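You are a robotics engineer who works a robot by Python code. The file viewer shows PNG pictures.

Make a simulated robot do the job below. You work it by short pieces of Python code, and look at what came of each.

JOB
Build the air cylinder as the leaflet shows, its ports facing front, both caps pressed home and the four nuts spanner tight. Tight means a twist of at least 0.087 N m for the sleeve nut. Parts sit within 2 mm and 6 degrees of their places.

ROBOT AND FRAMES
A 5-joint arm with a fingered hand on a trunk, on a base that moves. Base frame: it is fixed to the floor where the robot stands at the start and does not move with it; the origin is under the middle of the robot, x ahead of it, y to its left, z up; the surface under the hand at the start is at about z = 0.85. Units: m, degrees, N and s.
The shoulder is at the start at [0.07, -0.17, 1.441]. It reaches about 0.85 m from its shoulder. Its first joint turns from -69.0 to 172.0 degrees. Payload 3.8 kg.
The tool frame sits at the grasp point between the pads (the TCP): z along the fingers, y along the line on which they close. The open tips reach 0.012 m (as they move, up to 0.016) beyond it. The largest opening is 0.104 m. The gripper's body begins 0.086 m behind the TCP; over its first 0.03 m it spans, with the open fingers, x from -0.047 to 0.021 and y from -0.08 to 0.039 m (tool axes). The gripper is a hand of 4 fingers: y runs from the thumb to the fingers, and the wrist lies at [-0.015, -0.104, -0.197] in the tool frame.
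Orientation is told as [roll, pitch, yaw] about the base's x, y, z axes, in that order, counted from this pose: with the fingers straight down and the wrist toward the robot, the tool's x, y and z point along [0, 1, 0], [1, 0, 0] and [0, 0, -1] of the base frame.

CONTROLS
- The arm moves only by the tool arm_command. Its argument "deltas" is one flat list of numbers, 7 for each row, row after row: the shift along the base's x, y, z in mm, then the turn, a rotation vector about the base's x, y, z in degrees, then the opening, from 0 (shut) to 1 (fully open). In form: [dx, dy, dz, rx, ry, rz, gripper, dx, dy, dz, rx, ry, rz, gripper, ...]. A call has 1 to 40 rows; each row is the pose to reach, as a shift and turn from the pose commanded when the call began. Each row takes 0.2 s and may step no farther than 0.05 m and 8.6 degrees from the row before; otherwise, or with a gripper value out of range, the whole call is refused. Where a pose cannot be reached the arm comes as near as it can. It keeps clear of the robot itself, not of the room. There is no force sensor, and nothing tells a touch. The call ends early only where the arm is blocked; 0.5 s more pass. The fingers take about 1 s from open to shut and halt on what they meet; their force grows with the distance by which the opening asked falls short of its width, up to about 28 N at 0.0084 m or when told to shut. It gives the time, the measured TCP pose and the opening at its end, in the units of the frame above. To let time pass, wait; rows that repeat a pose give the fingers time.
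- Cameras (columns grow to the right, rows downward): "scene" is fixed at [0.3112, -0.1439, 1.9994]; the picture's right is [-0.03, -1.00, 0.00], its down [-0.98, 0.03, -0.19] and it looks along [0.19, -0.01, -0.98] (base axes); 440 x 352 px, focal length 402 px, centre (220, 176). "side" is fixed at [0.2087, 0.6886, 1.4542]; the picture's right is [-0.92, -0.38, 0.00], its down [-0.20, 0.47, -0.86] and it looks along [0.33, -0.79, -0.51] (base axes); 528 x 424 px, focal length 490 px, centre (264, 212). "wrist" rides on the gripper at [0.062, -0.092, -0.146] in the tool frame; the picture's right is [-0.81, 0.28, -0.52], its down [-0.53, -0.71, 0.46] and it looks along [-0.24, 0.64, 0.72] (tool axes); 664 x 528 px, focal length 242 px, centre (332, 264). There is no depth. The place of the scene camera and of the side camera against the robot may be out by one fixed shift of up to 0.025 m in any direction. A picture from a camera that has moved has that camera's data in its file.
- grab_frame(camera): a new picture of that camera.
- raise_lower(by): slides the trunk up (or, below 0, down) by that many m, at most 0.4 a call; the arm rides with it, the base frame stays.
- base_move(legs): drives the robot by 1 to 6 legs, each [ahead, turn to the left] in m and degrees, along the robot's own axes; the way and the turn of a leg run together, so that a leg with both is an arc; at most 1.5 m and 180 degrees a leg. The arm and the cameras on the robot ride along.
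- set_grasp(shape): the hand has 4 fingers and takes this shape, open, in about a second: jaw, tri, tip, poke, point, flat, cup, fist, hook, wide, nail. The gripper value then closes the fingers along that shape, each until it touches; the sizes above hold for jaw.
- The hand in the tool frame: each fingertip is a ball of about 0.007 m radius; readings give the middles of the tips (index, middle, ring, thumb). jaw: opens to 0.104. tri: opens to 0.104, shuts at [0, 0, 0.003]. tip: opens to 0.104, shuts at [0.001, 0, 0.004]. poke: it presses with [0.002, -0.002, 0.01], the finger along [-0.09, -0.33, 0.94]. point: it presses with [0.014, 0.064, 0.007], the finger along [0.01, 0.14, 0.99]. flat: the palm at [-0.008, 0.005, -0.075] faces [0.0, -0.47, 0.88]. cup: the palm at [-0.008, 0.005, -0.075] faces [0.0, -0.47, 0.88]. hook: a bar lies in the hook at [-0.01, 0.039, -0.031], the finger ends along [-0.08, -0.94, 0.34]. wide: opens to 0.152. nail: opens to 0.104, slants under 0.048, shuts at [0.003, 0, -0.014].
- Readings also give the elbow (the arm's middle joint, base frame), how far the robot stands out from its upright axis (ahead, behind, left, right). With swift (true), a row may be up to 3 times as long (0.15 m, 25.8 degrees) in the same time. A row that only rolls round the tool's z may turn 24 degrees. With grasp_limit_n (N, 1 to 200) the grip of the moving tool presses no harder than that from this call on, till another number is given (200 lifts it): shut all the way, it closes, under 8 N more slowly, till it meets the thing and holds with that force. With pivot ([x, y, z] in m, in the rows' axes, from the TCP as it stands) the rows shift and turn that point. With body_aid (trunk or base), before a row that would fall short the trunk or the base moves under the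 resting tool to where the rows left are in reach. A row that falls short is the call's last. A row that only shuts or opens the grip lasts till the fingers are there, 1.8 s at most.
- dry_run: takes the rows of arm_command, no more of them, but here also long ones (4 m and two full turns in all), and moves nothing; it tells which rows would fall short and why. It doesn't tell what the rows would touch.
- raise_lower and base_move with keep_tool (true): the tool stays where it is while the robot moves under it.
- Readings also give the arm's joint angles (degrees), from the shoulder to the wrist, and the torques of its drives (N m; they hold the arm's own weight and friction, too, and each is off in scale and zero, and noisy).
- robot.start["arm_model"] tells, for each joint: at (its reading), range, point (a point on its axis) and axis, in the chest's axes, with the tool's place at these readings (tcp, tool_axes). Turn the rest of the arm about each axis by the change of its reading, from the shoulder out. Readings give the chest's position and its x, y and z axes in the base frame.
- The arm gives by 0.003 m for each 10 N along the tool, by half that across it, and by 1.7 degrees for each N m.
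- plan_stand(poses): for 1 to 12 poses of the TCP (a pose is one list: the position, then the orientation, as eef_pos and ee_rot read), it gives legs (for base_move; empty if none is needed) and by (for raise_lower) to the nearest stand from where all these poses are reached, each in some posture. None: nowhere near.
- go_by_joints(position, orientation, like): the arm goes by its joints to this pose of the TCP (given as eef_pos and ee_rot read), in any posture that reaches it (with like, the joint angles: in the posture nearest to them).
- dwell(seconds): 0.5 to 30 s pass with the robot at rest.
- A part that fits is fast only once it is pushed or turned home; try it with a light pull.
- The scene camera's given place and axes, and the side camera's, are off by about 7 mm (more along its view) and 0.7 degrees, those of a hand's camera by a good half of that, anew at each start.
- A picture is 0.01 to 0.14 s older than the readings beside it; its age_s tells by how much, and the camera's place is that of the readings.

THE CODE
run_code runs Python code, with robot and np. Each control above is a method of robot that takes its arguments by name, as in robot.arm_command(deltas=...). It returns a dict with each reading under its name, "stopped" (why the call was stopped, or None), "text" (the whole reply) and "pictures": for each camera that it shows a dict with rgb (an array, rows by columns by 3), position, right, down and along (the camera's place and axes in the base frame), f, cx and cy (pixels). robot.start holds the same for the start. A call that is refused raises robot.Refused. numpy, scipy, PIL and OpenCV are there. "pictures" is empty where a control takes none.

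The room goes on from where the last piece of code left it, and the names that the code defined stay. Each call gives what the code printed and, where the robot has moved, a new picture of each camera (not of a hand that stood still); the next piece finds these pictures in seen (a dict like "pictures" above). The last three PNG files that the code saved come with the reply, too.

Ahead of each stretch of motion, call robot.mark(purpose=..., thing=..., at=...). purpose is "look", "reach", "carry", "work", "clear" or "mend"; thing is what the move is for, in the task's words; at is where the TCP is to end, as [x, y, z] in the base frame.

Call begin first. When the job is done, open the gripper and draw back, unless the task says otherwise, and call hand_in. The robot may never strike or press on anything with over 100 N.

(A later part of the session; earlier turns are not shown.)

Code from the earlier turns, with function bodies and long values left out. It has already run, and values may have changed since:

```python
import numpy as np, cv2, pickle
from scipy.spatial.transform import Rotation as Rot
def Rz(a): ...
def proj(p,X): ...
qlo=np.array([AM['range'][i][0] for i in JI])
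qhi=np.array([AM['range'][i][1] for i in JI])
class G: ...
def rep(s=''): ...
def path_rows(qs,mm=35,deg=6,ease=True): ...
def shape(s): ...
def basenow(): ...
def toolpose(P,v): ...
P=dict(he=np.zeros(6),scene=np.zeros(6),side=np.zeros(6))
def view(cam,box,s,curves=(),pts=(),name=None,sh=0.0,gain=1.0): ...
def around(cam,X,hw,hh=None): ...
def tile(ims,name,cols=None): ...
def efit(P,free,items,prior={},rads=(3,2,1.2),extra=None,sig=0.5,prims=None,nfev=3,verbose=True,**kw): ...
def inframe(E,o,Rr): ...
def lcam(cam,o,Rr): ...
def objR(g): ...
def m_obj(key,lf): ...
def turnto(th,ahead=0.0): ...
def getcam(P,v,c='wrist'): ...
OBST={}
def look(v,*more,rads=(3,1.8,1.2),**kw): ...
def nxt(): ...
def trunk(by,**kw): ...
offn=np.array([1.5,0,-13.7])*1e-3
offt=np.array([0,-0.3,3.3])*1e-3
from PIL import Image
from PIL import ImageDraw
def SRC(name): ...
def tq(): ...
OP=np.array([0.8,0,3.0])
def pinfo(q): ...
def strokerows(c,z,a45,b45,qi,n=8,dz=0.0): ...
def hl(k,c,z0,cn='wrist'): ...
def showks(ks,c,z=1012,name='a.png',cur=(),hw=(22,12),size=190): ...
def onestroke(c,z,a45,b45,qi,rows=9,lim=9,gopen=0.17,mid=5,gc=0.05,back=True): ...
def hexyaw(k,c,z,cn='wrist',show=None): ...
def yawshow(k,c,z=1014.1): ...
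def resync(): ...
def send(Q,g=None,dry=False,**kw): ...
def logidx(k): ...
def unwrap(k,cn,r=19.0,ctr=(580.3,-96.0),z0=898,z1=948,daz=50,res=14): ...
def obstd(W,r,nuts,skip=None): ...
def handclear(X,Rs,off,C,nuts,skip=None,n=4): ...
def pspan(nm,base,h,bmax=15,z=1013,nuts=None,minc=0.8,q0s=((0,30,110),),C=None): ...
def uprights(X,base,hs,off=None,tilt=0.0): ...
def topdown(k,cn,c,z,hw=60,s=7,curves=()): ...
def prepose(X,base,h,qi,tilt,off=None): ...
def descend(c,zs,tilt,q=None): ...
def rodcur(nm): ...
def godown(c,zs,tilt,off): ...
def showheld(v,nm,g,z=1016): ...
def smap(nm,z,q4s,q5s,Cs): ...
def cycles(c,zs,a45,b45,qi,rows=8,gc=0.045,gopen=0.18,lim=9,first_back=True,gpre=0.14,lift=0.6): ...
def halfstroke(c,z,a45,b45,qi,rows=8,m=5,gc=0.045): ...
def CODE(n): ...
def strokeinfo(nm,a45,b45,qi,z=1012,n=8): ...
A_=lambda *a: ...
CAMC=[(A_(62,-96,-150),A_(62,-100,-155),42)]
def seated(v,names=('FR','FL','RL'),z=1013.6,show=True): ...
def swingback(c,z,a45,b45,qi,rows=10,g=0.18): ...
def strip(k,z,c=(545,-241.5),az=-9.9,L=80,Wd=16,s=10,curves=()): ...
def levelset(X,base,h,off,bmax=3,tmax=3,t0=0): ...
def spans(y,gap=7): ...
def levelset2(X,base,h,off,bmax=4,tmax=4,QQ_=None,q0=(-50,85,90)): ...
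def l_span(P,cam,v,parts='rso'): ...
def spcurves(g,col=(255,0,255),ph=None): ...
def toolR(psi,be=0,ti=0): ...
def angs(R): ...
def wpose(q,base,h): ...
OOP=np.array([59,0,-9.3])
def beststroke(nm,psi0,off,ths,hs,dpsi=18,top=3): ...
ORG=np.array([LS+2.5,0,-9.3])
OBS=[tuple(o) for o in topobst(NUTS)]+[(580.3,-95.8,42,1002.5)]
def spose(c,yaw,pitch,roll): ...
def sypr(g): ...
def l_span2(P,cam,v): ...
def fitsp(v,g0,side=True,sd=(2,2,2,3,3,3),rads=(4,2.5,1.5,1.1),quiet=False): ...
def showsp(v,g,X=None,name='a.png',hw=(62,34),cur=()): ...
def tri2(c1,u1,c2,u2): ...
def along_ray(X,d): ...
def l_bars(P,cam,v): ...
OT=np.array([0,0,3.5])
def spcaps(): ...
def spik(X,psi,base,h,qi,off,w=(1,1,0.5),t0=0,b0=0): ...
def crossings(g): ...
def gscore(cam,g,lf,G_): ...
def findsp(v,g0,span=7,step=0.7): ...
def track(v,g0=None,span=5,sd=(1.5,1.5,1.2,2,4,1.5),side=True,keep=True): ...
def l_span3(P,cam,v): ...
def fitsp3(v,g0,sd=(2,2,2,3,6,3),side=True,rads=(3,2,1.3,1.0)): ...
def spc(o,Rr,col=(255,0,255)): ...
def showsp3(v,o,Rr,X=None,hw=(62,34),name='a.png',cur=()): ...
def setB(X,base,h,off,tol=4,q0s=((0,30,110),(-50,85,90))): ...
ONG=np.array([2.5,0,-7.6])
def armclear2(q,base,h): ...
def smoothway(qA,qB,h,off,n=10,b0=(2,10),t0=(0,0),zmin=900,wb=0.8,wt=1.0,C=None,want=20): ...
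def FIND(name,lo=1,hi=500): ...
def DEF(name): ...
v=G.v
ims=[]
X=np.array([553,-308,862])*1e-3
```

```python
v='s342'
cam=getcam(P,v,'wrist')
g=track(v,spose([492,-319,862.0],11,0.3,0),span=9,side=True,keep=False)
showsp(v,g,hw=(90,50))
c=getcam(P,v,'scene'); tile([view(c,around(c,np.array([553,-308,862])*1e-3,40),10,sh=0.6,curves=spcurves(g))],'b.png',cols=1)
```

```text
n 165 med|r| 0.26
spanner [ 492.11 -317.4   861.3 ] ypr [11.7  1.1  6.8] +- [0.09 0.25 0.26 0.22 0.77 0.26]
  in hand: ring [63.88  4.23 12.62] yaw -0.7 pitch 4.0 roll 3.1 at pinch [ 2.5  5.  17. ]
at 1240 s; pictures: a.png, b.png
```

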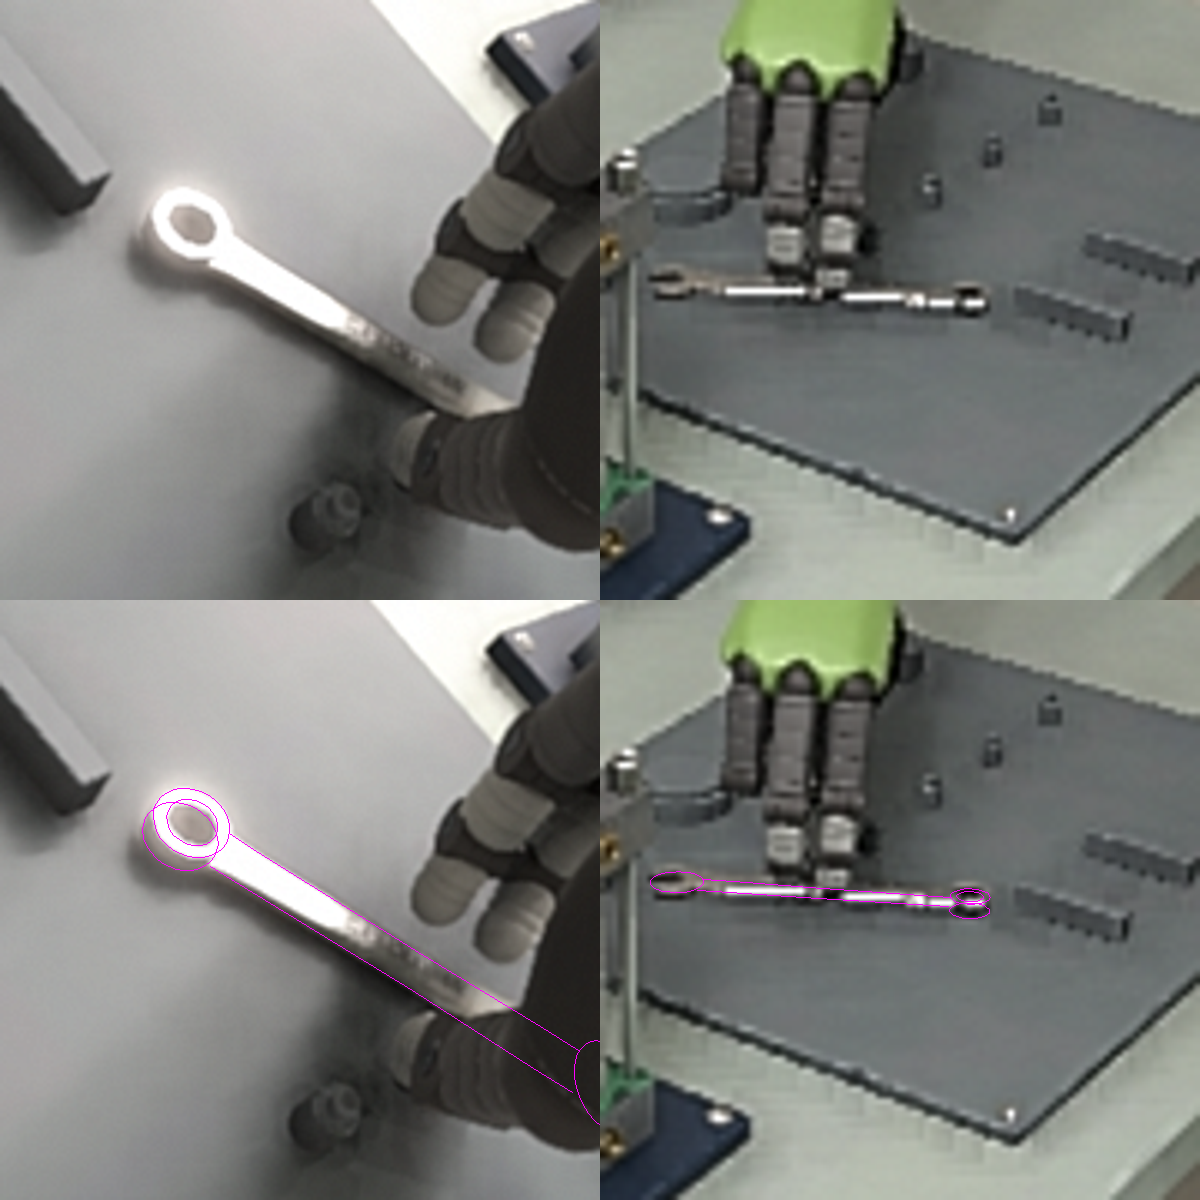

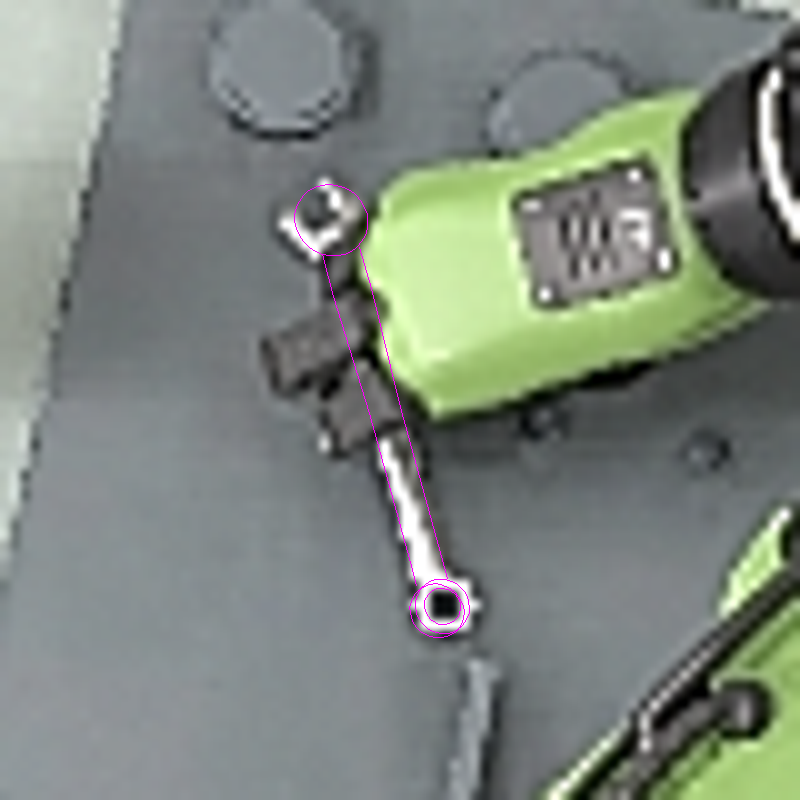

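```python
for nme in ['handcaps','prepose','descend','godown','mark','rep','now']:
    try: DEF(nme)
    except Exception as e: print(nme,'ERR',repr(e))
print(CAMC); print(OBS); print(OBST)
yaw=12.5; Xc=np.r_[np.array([492.1,-317.4])+64.5*np.array([np.cos(np.radians(yaw)),np.sin(np.radians(yaw))]),868.3]
print(Xc,G.dp,np.degrees(Rot.from_matrix(G.dR).as_rotvec()))
for h in (1.4845,1.46,1.44,1.42):
    q,a,e=spik(Xc,yaw-90,basenow(),h,np.array([-18,35,74,-76,125.]),offn*1e3,b0=3)
    print(h,q.round(1),a.round(1),round(e,2),armclear2(q,basenow(),h))
```

```text
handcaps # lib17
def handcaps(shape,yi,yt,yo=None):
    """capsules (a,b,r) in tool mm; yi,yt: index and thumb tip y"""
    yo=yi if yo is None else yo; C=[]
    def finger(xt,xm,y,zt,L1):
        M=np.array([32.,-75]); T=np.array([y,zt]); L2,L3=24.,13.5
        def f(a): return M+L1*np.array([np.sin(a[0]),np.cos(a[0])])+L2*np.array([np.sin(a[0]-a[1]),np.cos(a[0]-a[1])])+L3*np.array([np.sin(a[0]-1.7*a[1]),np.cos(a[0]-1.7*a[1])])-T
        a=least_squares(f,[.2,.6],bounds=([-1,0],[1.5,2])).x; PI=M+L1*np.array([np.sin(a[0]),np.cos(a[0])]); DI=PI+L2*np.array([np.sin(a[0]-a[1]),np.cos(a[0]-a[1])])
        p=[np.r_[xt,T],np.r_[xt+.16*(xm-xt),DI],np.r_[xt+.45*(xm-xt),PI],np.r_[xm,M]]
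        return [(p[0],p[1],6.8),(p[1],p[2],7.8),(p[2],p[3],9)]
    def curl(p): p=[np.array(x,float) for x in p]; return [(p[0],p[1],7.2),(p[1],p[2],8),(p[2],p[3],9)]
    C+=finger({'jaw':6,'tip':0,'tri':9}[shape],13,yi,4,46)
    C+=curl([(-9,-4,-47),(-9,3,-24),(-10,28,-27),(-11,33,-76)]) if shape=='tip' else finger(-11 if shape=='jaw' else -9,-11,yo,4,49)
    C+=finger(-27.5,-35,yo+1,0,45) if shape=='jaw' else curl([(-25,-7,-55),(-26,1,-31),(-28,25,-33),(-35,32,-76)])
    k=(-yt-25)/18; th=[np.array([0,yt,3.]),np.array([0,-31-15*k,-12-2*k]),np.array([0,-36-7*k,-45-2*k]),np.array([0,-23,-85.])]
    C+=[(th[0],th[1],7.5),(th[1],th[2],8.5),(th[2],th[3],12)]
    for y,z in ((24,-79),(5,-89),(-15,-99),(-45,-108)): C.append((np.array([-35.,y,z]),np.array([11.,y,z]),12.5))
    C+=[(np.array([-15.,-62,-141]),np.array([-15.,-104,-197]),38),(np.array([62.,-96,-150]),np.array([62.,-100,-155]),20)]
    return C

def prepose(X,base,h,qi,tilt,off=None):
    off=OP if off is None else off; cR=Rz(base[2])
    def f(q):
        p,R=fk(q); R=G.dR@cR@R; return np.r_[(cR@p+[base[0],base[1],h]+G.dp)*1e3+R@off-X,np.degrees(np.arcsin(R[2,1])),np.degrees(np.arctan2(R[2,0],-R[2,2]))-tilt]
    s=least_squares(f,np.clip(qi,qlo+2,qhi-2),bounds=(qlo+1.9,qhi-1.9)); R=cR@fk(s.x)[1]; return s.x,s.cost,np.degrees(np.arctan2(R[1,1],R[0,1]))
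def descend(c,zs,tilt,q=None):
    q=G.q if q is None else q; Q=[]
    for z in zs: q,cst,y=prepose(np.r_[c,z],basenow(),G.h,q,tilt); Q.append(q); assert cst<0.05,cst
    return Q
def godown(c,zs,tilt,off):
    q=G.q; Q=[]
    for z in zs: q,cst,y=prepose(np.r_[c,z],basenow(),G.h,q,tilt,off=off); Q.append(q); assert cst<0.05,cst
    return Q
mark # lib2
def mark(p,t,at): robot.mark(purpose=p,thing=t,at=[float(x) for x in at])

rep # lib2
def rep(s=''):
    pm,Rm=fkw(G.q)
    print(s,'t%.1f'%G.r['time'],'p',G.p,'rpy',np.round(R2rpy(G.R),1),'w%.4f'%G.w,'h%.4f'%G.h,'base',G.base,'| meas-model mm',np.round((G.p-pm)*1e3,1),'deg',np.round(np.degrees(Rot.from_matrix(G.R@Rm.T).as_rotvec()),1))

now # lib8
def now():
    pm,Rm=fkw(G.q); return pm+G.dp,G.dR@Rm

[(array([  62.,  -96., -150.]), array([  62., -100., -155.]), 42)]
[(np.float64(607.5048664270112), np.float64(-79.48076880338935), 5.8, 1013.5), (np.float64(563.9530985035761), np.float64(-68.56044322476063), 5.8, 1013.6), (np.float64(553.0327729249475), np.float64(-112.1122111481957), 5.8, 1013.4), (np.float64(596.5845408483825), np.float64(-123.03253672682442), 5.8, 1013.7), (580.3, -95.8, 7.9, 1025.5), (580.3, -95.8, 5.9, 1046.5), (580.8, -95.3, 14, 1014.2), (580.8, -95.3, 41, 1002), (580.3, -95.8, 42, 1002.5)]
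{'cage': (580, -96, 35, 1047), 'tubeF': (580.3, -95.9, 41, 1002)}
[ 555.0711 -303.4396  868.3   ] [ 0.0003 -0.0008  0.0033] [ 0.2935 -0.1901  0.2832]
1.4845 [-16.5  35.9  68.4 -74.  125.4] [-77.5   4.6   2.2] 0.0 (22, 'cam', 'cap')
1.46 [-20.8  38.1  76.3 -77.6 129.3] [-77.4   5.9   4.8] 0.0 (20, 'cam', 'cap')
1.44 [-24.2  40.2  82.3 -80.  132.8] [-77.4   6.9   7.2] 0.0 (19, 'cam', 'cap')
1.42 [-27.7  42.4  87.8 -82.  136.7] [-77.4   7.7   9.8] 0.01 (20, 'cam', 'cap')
at 1240 s; pictures: none, as the robot has not moved
```

```python
bb=basenow()
for th in (37,40,43.5,46,49):
    b=np.array([bb[0],bb[1],th])
    for psi in (-77.5,):
        q,a,e=spik(Xc,psi,b,1.4845,np.array([-18,35,74,-76,125.]),offn*1e3,b0=3)
        print(th,q.round(1),a.round(1),round(e,2),armclear2(q,b,1.4845))
for z in (900,930,960,990):
    q,a,e=spik(np.r_[Xc[:2],z],-77.5,bb,1.4845,np.array([-18,35,74,-76,125.]),offn*1e3,b0=3)
    print(z,q.round(1),a.round(1),round(e,2),armclear2(q,bb,1.4845))
print(qlo,qhi)
```

```text
37 [ -8.2  33.4  66.3 -75.8 113.8] [-77.5   0.4  -1.7] 0.0 (31, 'cam', 'cap')
40 [-11.7  34.6  67.1 -75.4 118.6] [-77.5   2.5  -0.4] 0.0 (26, 'cam', 'cap')
43.5 [-16.5  35.9  68.4 -74.  125.4] [-77.5   4.6   2.2] 0.0 (22, 'cam', 'cap')
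46 [-20.2  36.8  69.4 -72.5 130.7] [-77.4   5.5   4.5] 0.0 (21, 'cam', 'cap')
49 [-24.7  37.7  70.3 -70.2 137.2] [-77.4   6.2   7.5] 0.0 (21, 'cam', 'cap')
900 [-22.   38.9  78.5 -78.5 130.6] [-77.4   6.3   5.6] 0.0 (23, 'cam', 'cap')
930 [-27.2  42.1  87.  -81.7 136.1] [-77.4   7.6   9.4] 0.01 (40, 'cam', 'cap')
960 [-32.4  46.   94.7 -84.1 142.7] [-77.3   8.6  13.7] 0.01 (65, 'cam', 'cap')
990 [-38.1  50.7 101.7 -85.7 150.5] [-77.3   9.3  18.3] 0.01 (89, 'cam', 'rod')
[ -66.  -23.    2. -115. -172.] [170. 147. 144. 115. 172.]
at 1240 s; pictures: none, as the robot has not moved
```

```python
for psi in (-77.5,-76,-74.5,-73):
    q,a,e=spik(Xc,psi,bb,1.4845,np.array([-18,35,74,-76,125.]),offn*1e3,b0=3)
    print(psi,q.round(1),a.round(1),round(e,2),armclear2(q,bb,1.4845))
DEF('turnto'); DEF('drive'); DEF('basenow')
```

```text
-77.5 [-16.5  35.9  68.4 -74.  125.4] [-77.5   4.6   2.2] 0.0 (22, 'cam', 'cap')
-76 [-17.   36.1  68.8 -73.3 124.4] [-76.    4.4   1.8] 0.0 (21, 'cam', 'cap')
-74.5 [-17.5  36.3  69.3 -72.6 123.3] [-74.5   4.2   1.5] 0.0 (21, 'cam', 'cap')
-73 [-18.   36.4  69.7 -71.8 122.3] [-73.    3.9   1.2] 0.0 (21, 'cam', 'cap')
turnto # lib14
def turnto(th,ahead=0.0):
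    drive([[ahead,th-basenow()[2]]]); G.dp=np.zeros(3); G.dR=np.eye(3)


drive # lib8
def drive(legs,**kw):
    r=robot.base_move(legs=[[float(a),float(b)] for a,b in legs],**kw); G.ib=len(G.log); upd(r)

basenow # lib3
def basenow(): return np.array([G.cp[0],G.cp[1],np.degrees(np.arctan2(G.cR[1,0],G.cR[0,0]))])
at 1240 s; pictures: none, as the robot has not moved
```

```python
b2=np.array([bb[0],bb[1],40.5])
print(armclear2(G.q,bb,1.4845),armclear2(G.q,b2,1.4845))
qB,a,e=spik(np.r_[Xc[:2],900],-77.5,b2,1.4845,np.array([-18,35,74,-76,125.]),offn*1e3,b0=3); print(qB.round(1),a.round(1))
for s in np.linspace(0,1,11):
    q=G.q+s*(qB-G.q); p,R=wpose(q,b2,1.4845); print(q.round(),p.round(),angs(R).round(),armclear2(q,b2,1.4845))
print({k:G.r[k] for k in G.r if k not in('pictures','text')})
```

```text
(204, 'fore', 'wall') (173, 'fore', 'wall')
[-17.2  37.4  77.2 -80.6 123.6] [-77.5   5.    2.4]
[-64.  82.  57.  70.  33.] [ 540. -339. 1054.] [98. 10. -3.] (173, 'fore', 'wall')
[-59.  78.  59.  55.  42.] [ 565. -349. 1022.] [81.  5. -4.] (176, 'fore', 'wall')
[-55.  73.  61.  40.  51.] [ 587. -358.  995.] [64.  3. -6.] (185, 'fore', 'wall')
[-50.  69.  63.  25.  60.] [ 605. -367.  972.] [46.  2. -7.] (199, 'upper', 'wall')
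[-45.  64.  65.  10.  69.] [ 616. -373.  951.] [28.  3. -7.] (183, 'wrist', 'table')
[-41.  60.  67.  -5.  78.] [ 621. -377.  933.] [ 9.  4. -6.] (163, 'wrist', 'table')
[-36.  55.  69. -20.  87.] [ 620. -375.  917.] [-9.  5. -4.] (138, 'cam', 'cap')
[-31.  51.  71. -35.  96.] [ 612. -368.  903.] [-27.   5.  -1.] (104, 'cam', 'cap')
[-27.  46.  73. -51. 105.] [ 598. -354.  892.] [-44.   5.   1.] (74, 'cam', 'cap')
[-22.  42.  75. -66. 115.] [ 578. -333.  886.] [-61.   5.   2.] (47, 'cam', 'cap')
[-17.  37.  77. -81. 124.] [ 554. -305.  886.] [-77.   5.   2.] (24, 'cam', 'cap')
{'stopped': None, 'time': 1240.0, 'eef_pos': [0.5561, -0.3125, 0.8761], 'ee_rot': [-2.9, -9.8, 100.8], 'width': 0.0194, 'shape': 'tri', 'fingertips': [[0.0088, 0.0182, 0.0044], [-0.0097, 0.0171, 0.0028], [-0.0243, -0.0061, -0.0551], [0.0006, -0.0178, 0.0028]], 'joint angles': [-63.9, 81.9, 0.0, 56.6, 0.0, 70.0, 32.7], 'joint torques': [-0.33, 7.87, 1.27, -3.47, 0.06, 0.48, 0.07], 'elbow': [0.4101, -0.368, 1.2596], "joints allow a turn about the tool's z of": [0.0, 0.0], 'trunk travel left (down, up)': [-0.762, 0.178], 'robot x, y, heading': [0.0341, -0.0262, 43.5], 'stands out': [0.272, 0.272, 0.309, 0.741], 'chest position': [0.0322, -0.0277, 1.3097], 'chest axes': [[0.7253, 0.6884, 0.0], [-0.6884, 0.7253, 0.0003], [0.0002, -0.0002, 1.0]]}
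at 1240 s; pictures: none, as the robot has not moved
```

```python
robot.mark(purpose='reach',thing='spanner',at=[Xc[0]*1e-3,Xc[1]*1e-3,0.886])
trunk(1.4845-G.hc); turnto(40.5); shape('nail')
G.dp=np.array([0.0,-0.0005,0.002])
qB,a,e=spik(np.r_[Xc[:2],895],-77.5,basenow(),G.h,qB,offn*1e3,b0=3)
qm=0.5*(G.q+qB); qm[2]+=2
send(path_rows([qm,qB]),0.26); rep()
v=look(nxt(),rads=(8,5,3,1.8,1.2)); print(v,G.dp,basenow())
```

```text
t1251.3 p [ 0.5563 -0.3047  0.8835] rpy [  2.1  -5.  -77.2] w0.0287 h1.4845 base [ 0.0319 -0.0269 40.7   ] | meas-model mm [ 2.2 -0.3  4.2] deg [-0.1  0.3  0.2]
n 78 med|r| 0.04
s343 [-0.44  0.4  -0.17 -0.02  0.05  0.02] +- [0.26 0.08 0.09 0.06 0.09 0.04]
corr mm [ 1.   -0.62  3.47] deg [-0.14  0.28  0.25]
s343 [ 0.001  -0.0006  0.0035] [ 0.0319 -0.0272 40.5754]
at 1251 s; pictures: scene, wrist, side
```

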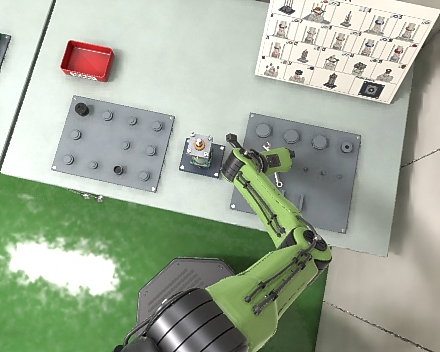

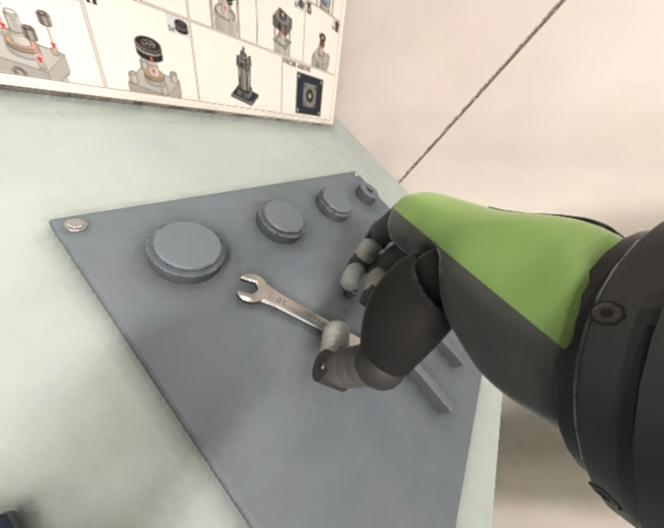

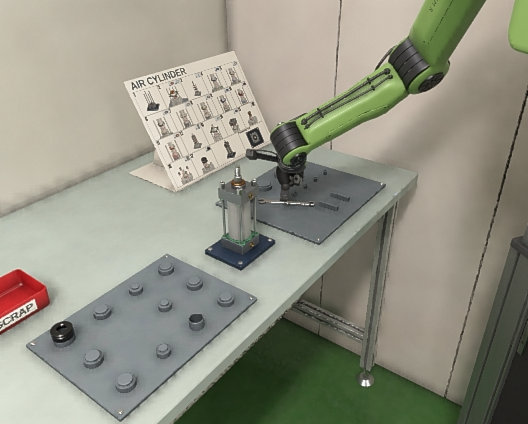

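```python
v='s343'
P['span2']=spose([492.1,-317.4,862.2],12.5,0.6,0)
it=[('s342','wrist',m_obj('span2',l_span2)),(v,'wrist',m_obj('span2',lambda P,cc,vv:l_span(P,cc,vv,'o')))]
s=efit(P,['span2'],it,prior={'span2':(P['span2'].copy(),[2,2,0.5,2,0.5,0.5])},rads=(4,2.5,1.5,1.1)); g=P['span2'].copy(); print(g.round(2),sypr(g).round(1),s)
cam=getcam(P,v,'wrist'); Xo=(g[:3]+objR(g)@[110,0,0])*1e-3
tile([view(cam,around(cam,Xo,45),10,sh=0.6),view(cam,around(cam,Xo,45),10,sh=0.6,curves=spcurves(g))],'a.png',cols=2)
DEF('topdown'); DEF('l_span2'); DEF('m_obj'); DEF('efit')
```

```text
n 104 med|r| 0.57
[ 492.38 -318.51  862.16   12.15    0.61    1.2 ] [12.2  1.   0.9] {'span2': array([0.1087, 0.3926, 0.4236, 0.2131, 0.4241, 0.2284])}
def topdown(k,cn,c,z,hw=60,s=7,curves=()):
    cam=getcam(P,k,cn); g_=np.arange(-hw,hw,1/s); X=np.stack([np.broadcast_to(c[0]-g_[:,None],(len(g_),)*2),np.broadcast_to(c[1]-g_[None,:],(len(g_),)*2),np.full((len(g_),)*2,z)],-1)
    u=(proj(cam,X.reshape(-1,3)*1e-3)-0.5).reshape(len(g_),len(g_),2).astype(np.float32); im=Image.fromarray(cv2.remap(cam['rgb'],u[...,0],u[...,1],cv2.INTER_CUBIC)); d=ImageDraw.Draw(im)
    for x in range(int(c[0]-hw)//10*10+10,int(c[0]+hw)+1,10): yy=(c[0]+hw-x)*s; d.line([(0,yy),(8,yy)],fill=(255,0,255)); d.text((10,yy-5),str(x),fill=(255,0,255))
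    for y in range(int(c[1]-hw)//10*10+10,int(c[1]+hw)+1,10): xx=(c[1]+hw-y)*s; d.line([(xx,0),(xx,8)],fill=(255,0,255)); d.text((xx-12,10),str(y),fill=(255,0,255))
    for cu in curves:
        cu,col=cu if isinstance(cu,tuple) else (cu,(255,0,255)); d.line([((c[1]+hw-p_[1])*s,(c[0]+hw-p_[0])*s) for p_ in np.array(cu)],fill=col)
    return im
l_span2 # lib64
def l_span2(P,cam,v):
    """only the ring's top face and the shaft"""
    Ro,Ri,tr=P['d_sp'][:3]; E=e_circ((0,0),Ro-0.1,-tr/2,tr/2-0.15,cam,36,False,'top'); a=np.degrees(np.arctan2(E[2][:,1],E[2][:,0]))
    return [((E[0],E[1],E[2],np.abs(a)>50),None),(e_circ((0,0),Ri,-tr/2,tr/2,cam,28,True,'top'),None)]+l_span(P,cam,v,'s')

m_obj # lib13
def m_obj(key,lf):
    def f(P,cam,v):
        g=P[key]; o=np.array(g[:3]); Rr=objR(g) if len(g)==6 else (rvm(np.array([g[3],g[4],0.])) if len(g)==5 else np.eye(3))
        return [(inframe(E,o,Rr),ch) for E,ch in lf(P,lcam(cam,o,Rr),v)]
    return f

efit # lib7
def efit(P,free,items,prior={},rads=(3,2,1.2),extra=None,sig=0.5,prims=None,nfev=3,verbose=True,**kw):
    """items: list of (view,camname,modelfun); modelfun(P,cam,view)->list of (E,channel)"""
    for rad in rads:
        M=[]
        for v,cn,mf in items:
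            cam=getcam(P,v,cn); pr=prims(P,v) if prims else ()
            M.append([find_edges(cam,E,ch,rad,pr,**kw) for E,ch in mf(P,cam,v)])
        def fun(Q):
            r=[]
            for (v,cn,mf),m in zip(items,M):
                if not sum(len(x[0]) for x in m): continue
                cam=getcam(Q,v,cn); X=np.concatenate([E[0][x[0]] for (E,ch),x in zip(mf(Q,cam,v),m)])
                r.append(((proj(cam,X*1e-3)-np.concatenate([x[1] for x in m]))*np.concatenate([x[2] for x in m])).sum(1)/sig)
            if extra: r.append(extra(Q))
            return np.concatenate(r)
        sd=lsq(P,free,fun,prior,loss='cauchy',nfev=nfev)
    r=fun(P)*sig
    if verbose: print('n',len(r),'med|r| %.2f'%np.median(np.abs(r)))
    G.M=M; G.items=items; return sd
at 1251 s; pictures: a.png
```

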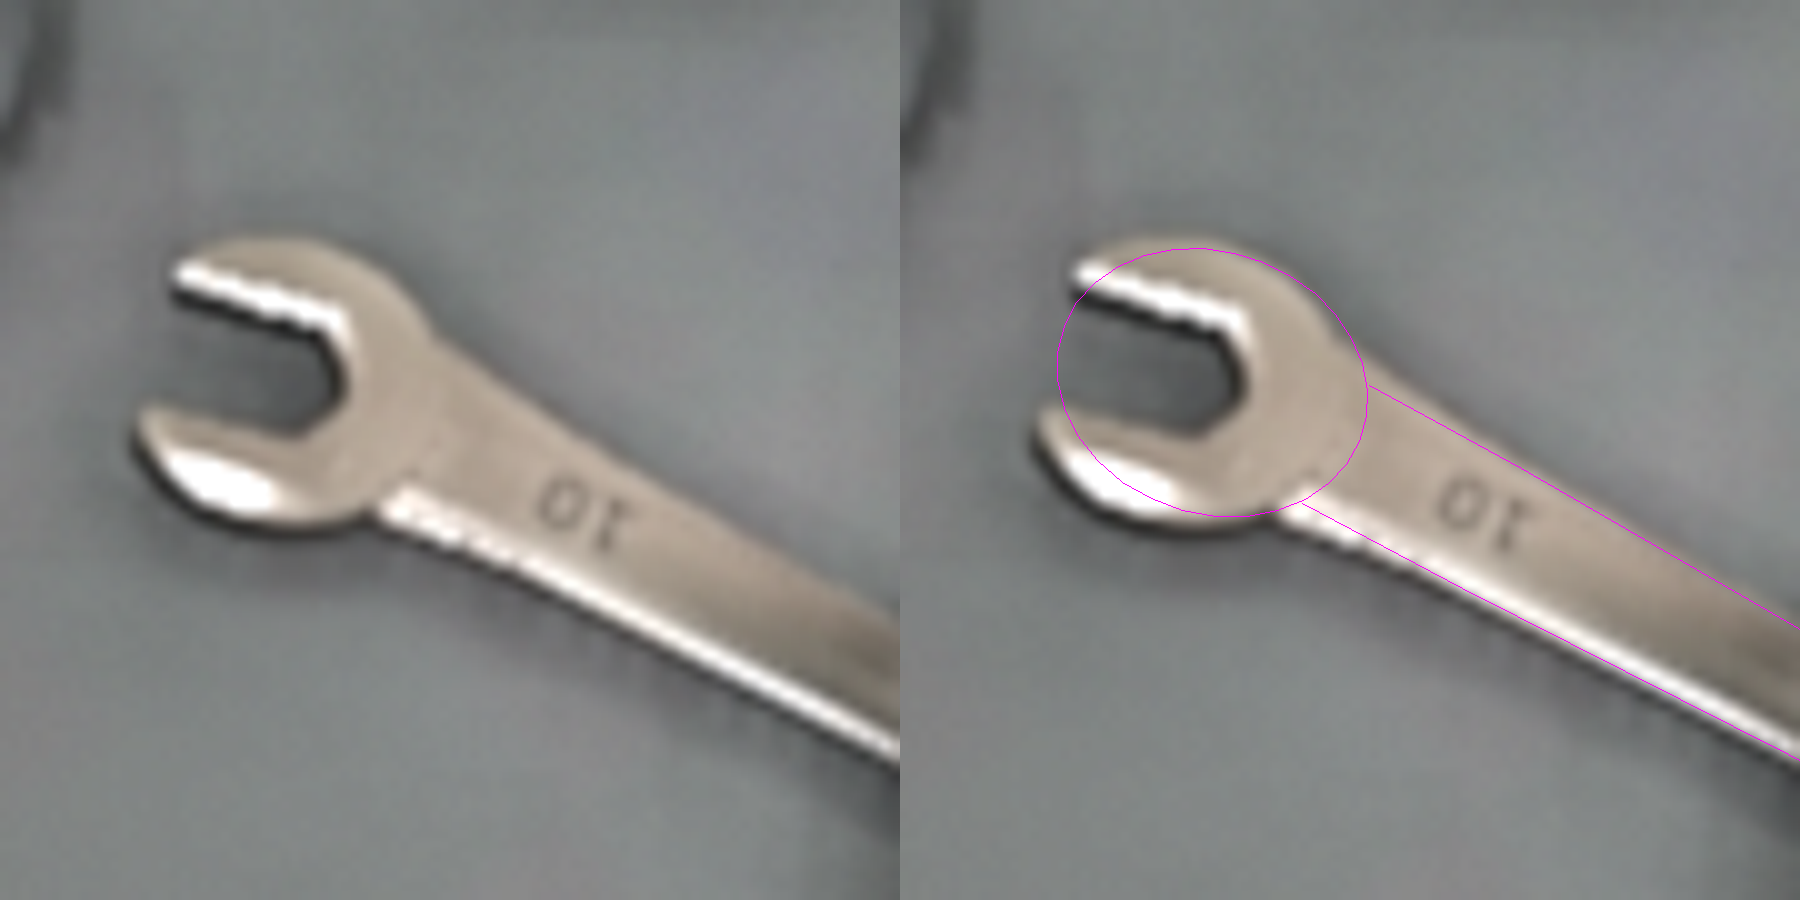

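```python
def planeview(k,cn,o,Rr,xr,yr,s=16,z=0,curves=(),grid=5):
    cam=getcam(P,k,cn); xs=np.arange(xr[0],xr[1],1/s); ys=np.arange(yr[1],yr[0],-1/s)
    L=np.stack([np.broadcast_to(xs[None,:],(len(ys),len(xs))),np.broadcast_to(ys[:,None],(len(ys),len(xs))),np.full((len(ys),len(xs)),z)],-1)
    u=(proj(cam,(o+L.reshape(-1,3)@Rr.T)*1e-3)-0.5).reshape(len(ys),len(xs),2).astype(np.float32); im=Image.fromarray(cv2.remap(cam['rgb'],u[...,0],u[...,1],cv2.INTER_CUBIC)); d=ImageDraw.Draw(im)
    px=lambda x,y:((x-xr[0])*s,(yr[1]-y)*s)
    if grid:
        for x in range(int(np.ceil(xr[0]/grid))*grid,int(xr[1])+1,grid):
            d.text((px(x,0)[0]+2,2),str(x),fill=(255,255,0))
            for y in range(int(np.ceil(yr[0]/grid))*grid,int(yr[1])+1,grid): a,b=px(x,y); d.ellipse([a-1,b-1,a+1,b+1],fill=(255,255,0))
        for y in range(int(np.ceil(yr[0]/grid))*grid,int(yr[1])+1,grid): d.text((2,px(0,y)[1]+2),str(y),fill=(255,255,0))
    for cu in curves:
        cu,col=cu if isinstance(cu,tuple) else (cu,(255,0,255)); d.line([px(p_[0],p_[1]) for p_ in np.array(cu)],fill=col)
    return im
Rr=Rz(12.15)
planeview('s343','wrist',np.array([492.38,-318.51,0]),Rr,(55,140),(-20,20),s=20,z=863.1).save('a.png')
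```

```text
at 1251 s; pictures: a.png
```

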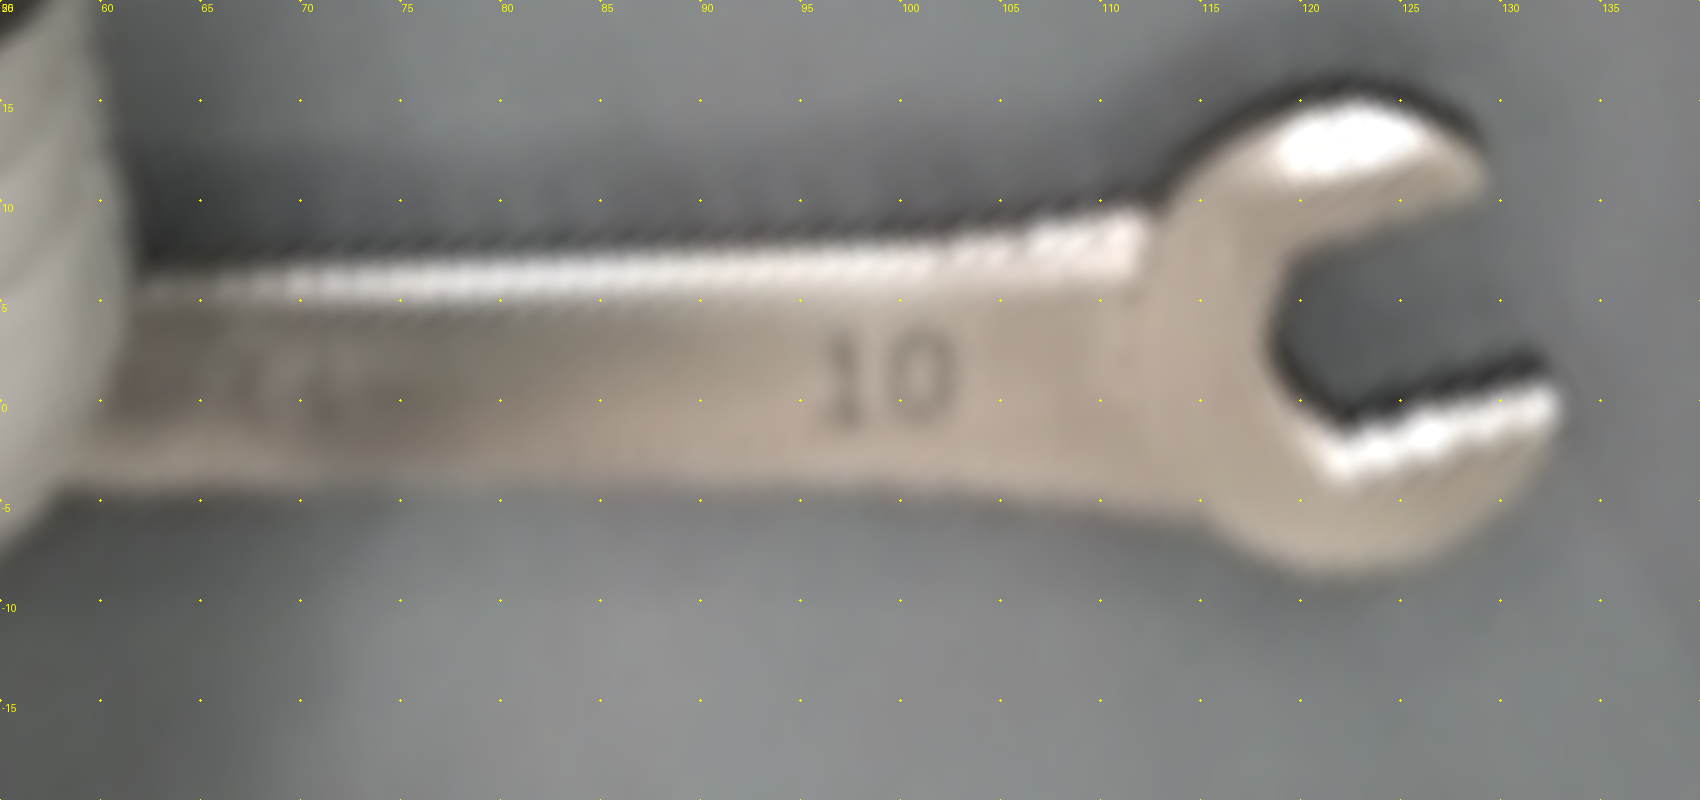

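```python
src='''
def e_outline(pts,nrm,t,cam,which='sil'):
    """outline (n,2) with outward normals; sil: top edge where the wall is hidden, else bottom edge"""
    c=cam['position']*1e3; see=((c[:2]-pts)*nrm).sum(1)>0
    z=np.where(see,-t,t) if which=='sil' else np.full(len(pts),t)
    ok=np.ones(len(pts),bool) if which=='sil' else (see if which=='inner' else ~see)
    return (np.c_[pts,z],np.c_[-nrm[:,1],nrm[:,0],0*z],np.c_[nrm,0*z],ok)
def open_outline():
    uc,Rh,gap,th,ts,y0,w0,w1,w2,ja=P['d_op']; J=Rz(ja)[:2,:2]; o={}
    for s in (1,-1):
        a=np.radians(np.linspace(36,128 if s>0 else 138,16))*s; n=np.c_[np.cos(a),np.sin(a)]; o['head',s]=(([uc,0]+Rh*n)@J.T,n@J.T,th)
        u=np.linspace(-1.5,6.3,9); o['cheek',s]=(np.c_[u,0*u+s*gap]@J.T,np.tile([0,-s],(9,1))@J.T,th)
        x=np.linspace(-48,-15,18); o['shaft',s]=(np.c_[x,y0+s*np.interp(x,[-59,-24,-12],[w0,w1,w2])],np.tile([0.,s],(18,1)),ts)
    a=np.radians(np.linspace(135,225,7)); n=np.c_[np.cos(a),np.sin(a)]; o['throat',0]=(5.65*n@J.T,-n@J.T,th)
    return o
def l_open(P,cam,v,which='sil',skip=()):
    return [(e_outline(p,n,t,cam,which),None) for k,(p,n,t) in open_outline().items() if k not in skip]
def opcurves(g,col=(255,0,255),both=False):
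    o=[]
    for k,(p,n,t) in open_outline().items():
        for z in ((t,-t) if both else (t,)): o.append(((g[:3]+np.c_[p,0*p[:,0]+z]@objR(g).T)*1e-3,col if z>0 else (0,255,255)))
    return o
'''
open('lib66.py','w').write(src); exec(src)
P['d_op']=np.array([-1.6,11.0,5.2,2.1,1.3,-1.4,4.95,5.5,6.9,15.0])
S=np.array([492.38,-318.51,0])+Rz(12.15)@[123.9,2.7,860.9]
P['op']=spose(S,12.85,0.6,0)
it=[(v,'wrist',m_obj('op',lambda P,cc,vv:l_open(P,cc,vv,'far')))]
s=efit(P,['op'],it,prior={'op':(P['op'].copy(),[2,2,0.05,2,0.1,0.1])},rads=(2,1.5,1.1)); g=P['op'].copy(); print(g.round(2),sypr(g).round(1),s)
tile([view(cam,around(cam,Xo,45),10,sh=0.6),view(cam,around(cam,Xo,45),10,sh=0.6,curves=opcurves(g,both=True))],'a.png',cols=2)
print(G.r['fingertips'])
```

```text
n 45 med|r| 0.20
[ 612.7  -289.43  860.9    13.62   -0.15    0.58] [13.6  0.6 -0. ] {'op': array([0.1634, 0.1289, 0.05  , 0.2627, 0.0996, 0.0998])}
[[0.0013, 0.0201, -0.0138], [-0.0094, -0.0036, -0.0465], [-0.0253, -0.0083, -0.0565], [0.002, -0.0214, -0.0157]]
at 1251 s; pictures: a.png
```

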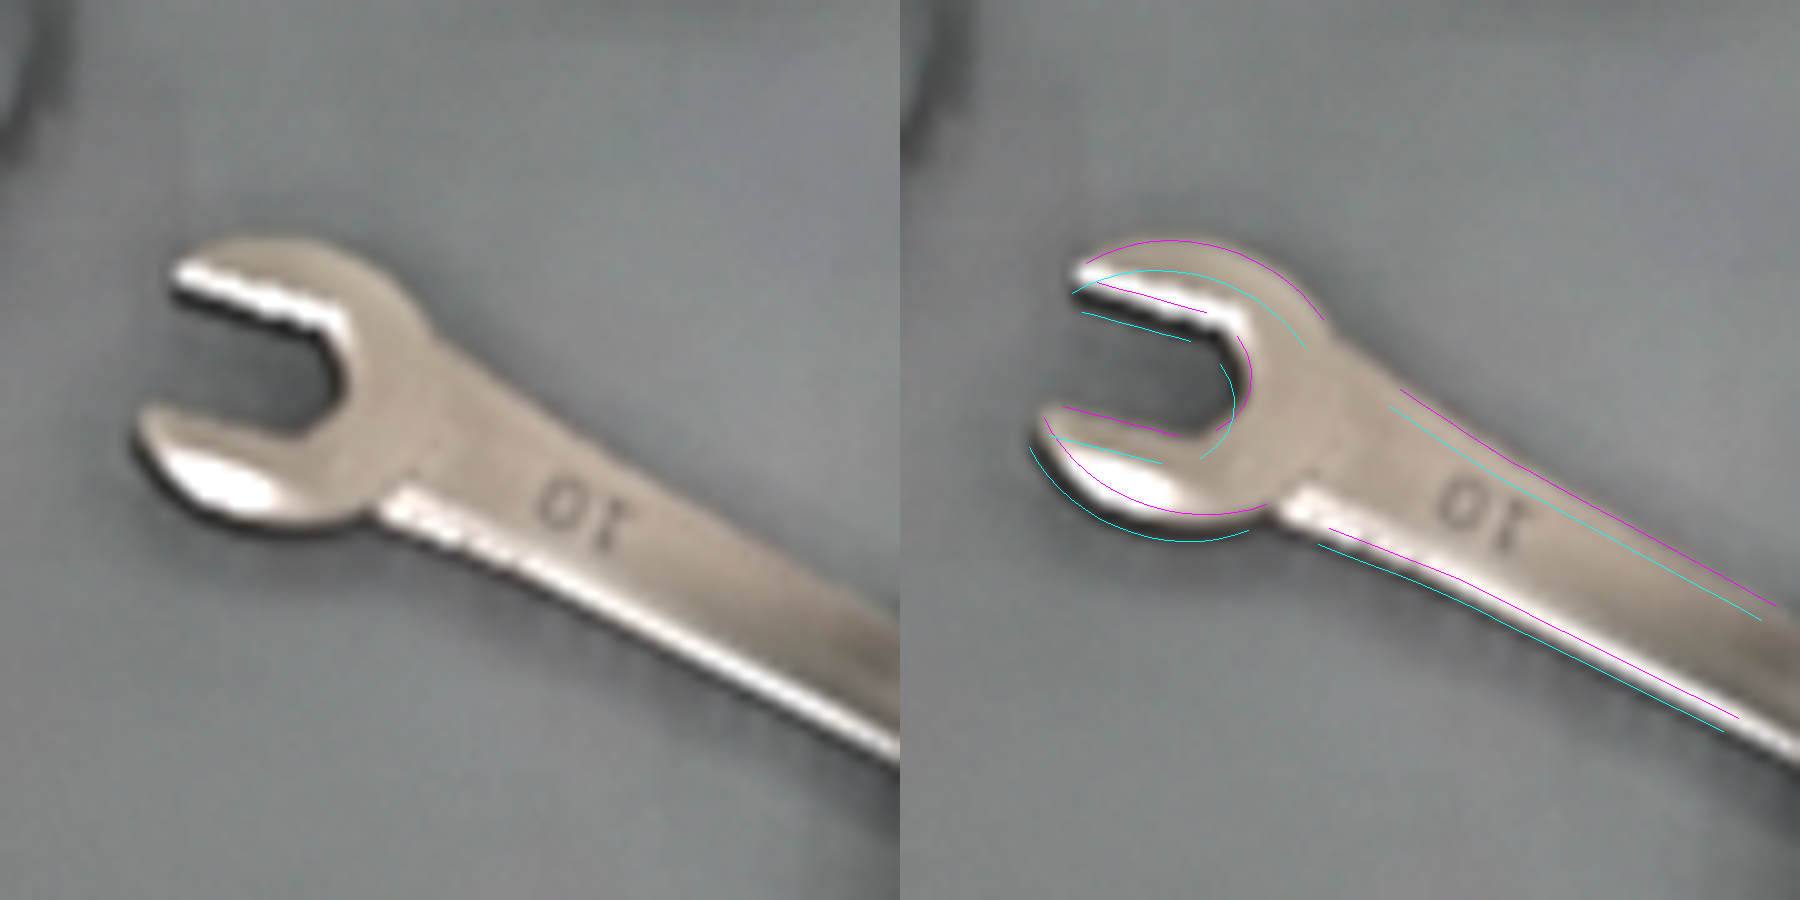

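```python
def l_ringS(P,cam,v):
    L=P['Lsp'][0]; o=np.array([-L,P['d_op'][5],0]); 
    return [(inframe(E,o,np.eye(3)),ch) for E,ch in l_span2(P,lcam(cam,o,np.eye(3)),v)]
P['Lsp']=np.array([123.5]); P['op']=spose([612.7,-289.43,860.9],13,0.6,0)
it=[('s342','wrist',m_obj('op',l_ringS)),('s343','wrist',m_obj('op',lambda P,cc,vv:l_open(P,cc,vv,'far')))]
s=efit(P,['op','Lsp'],it,prior={'op':(P['op'].copy(),[2,2,2,2,0.3,2]),'Lsp':(P['Lsp'].copy(),[2])},rads=(2.5,1.5,1.1)); g=P['op'].copy(); print(g.round(2),sypr(g).round(1),P['Lsp'],s)
print('mid',g[:3]+objR(g)@[-58.9,-1.4,0])
p,R=toolpose(P,v); T=np.array(G.r['fingertips'])
ims=[view(cam,around(cam,p+R@T[i],22),14,sh=0.6) for i in (0,3)]
c=getcam(P,v,'side'); ims.append(view(c,around(c,p+R@T[3],22),14,sh=0.6))
tile(ims,'a.png',cols=3)
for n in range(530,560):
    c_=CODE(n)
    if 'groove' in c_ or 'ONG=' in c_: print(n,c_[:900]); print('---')
```

```text
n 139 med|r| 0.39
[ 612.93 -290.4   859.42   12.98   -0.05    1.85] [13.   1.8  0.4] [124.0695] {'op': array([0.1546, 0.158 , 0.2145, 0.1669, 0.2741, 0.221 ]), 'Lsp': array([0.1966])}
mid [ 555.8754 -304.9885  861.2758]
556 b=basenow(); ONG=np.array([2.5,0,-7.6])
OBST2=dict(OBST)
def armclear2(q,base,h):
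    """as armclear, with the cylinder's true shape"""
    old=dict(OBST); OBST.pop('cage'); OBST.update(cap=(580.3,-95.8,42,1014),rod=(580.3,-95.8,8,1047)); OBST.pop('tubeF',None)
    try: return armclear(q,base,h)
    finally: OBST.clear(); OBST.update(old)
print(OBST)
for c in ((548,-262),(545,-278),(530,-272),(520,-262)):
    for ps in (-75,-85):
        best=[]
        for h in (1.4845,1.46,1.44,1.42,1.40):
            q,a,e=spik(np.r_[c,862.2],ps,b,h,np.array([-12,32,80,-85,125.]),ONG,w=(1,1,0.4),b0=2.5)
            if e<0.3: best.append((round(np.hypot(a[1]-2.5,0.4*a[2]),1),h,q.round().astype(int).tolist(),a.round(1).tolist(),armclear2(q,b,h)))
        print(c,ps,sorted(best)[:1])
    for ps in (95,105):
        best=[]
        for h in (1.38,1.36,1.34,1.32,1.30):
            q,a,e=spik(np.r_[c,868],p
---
at 1251 s; pictures: a.png
```

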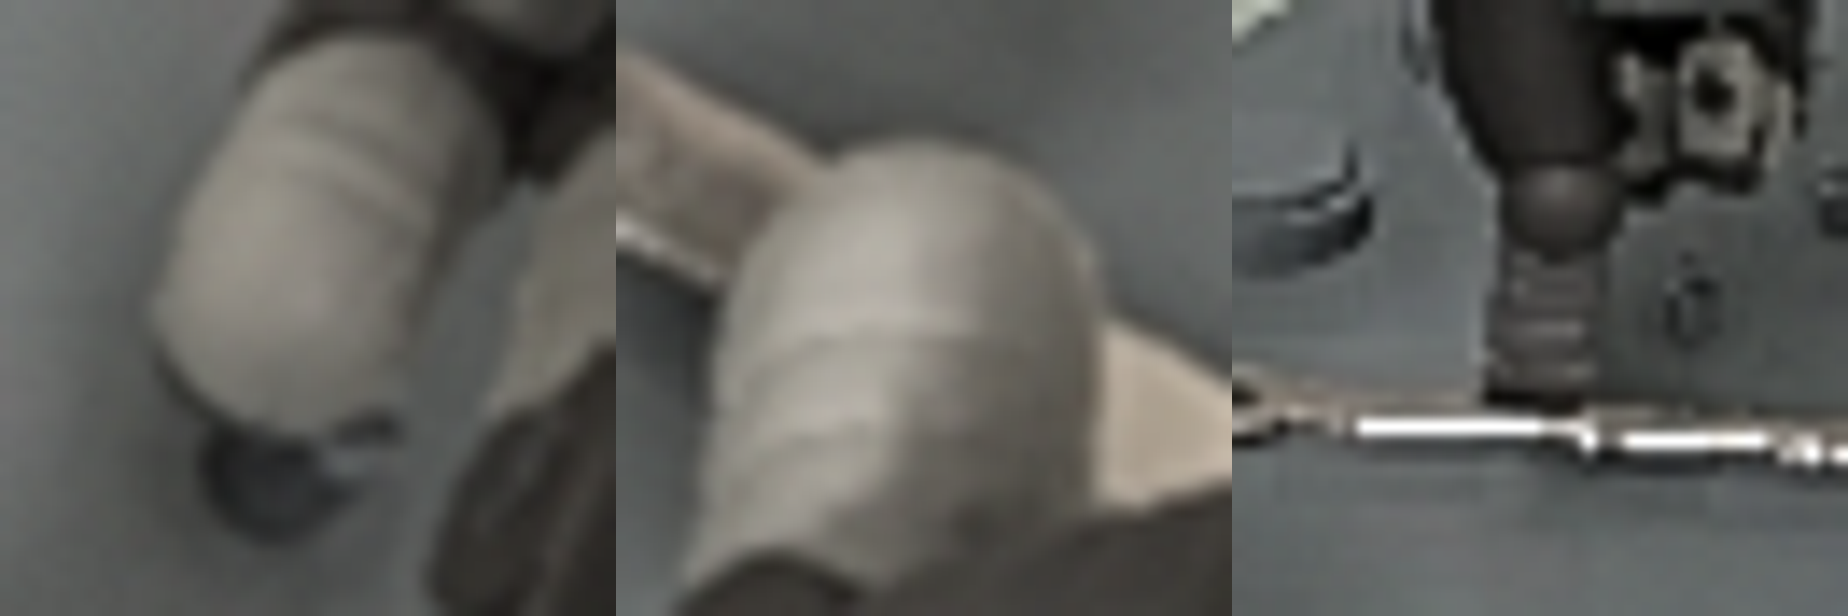

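```python
Xc=np.array([555.8,-304.5,867.6])
robot.mark(purpose='reach',thing='spanner',at=[0.5558,-0.3045,0.854])
Q=[];q=G.q
for z in (888,879,872,868.2):
    q,a,e=spik(np.r_[Xc[:2],z],-77,basenow(),G.h,q,offn*1e3,b0=3); Q.append(q)
print(a,e,armclear2(q,basenow(),G.h))
send(np.array(Q),0.22); rep()
v=look(nxt()); p,R=toolpose(P,v); T=np.array(G.r['fingertips']); print(((p+T@R.T)*1e3).round(1),angs(R),tq())
cam=getcam(P,v); c=getcam(P,v,'side')
tile([view(cam,around(cam,Xc*1e-3,60),7,sh=0.6,curves=opcurves(P['op'])),view(c,around(c,Xc*1e-3,30),14,sh=0.6)],'a.png',cols=2)
```

```text
[-76.9989   3.0552   0.0593] 6.149506016425657e-05 (27, 'cam', 'cap')
 t1252.6 p [ 0.5549 -0.3055  0.853 ] rpy [  0.1  -3.  -77.2] w0.0229 h1.4845 base [ 0.0319 -0.0269 40.7   ] | meas-model mm [ 1.6 -0.5  1.9] deg [-0.1  0.2  0.1]
n 76 med|r| 0.08
s344 [ 0.51 -0.27  0.16 -0.03 -0.03  0.03] +- [0.25 0.08 0.09 0.05 0.09 0.03]
corr mm [ 1.43 -0.67  2.95] deg [-0.08  0.24  0.12]
[[ 561.8 -323.5  868.2]
 [ 544.1 -302.   900.9]
 [ 527.6 -302.5  908.2]
 [ 553.  -285.7  867.9]] [-77.1358   3.0038   0.1117] [ 3.88  9.85  1.2   3.55  0.05 -0.19 -0.02]
at 1253 s; pictures: scene, wrist, side, a.png
```

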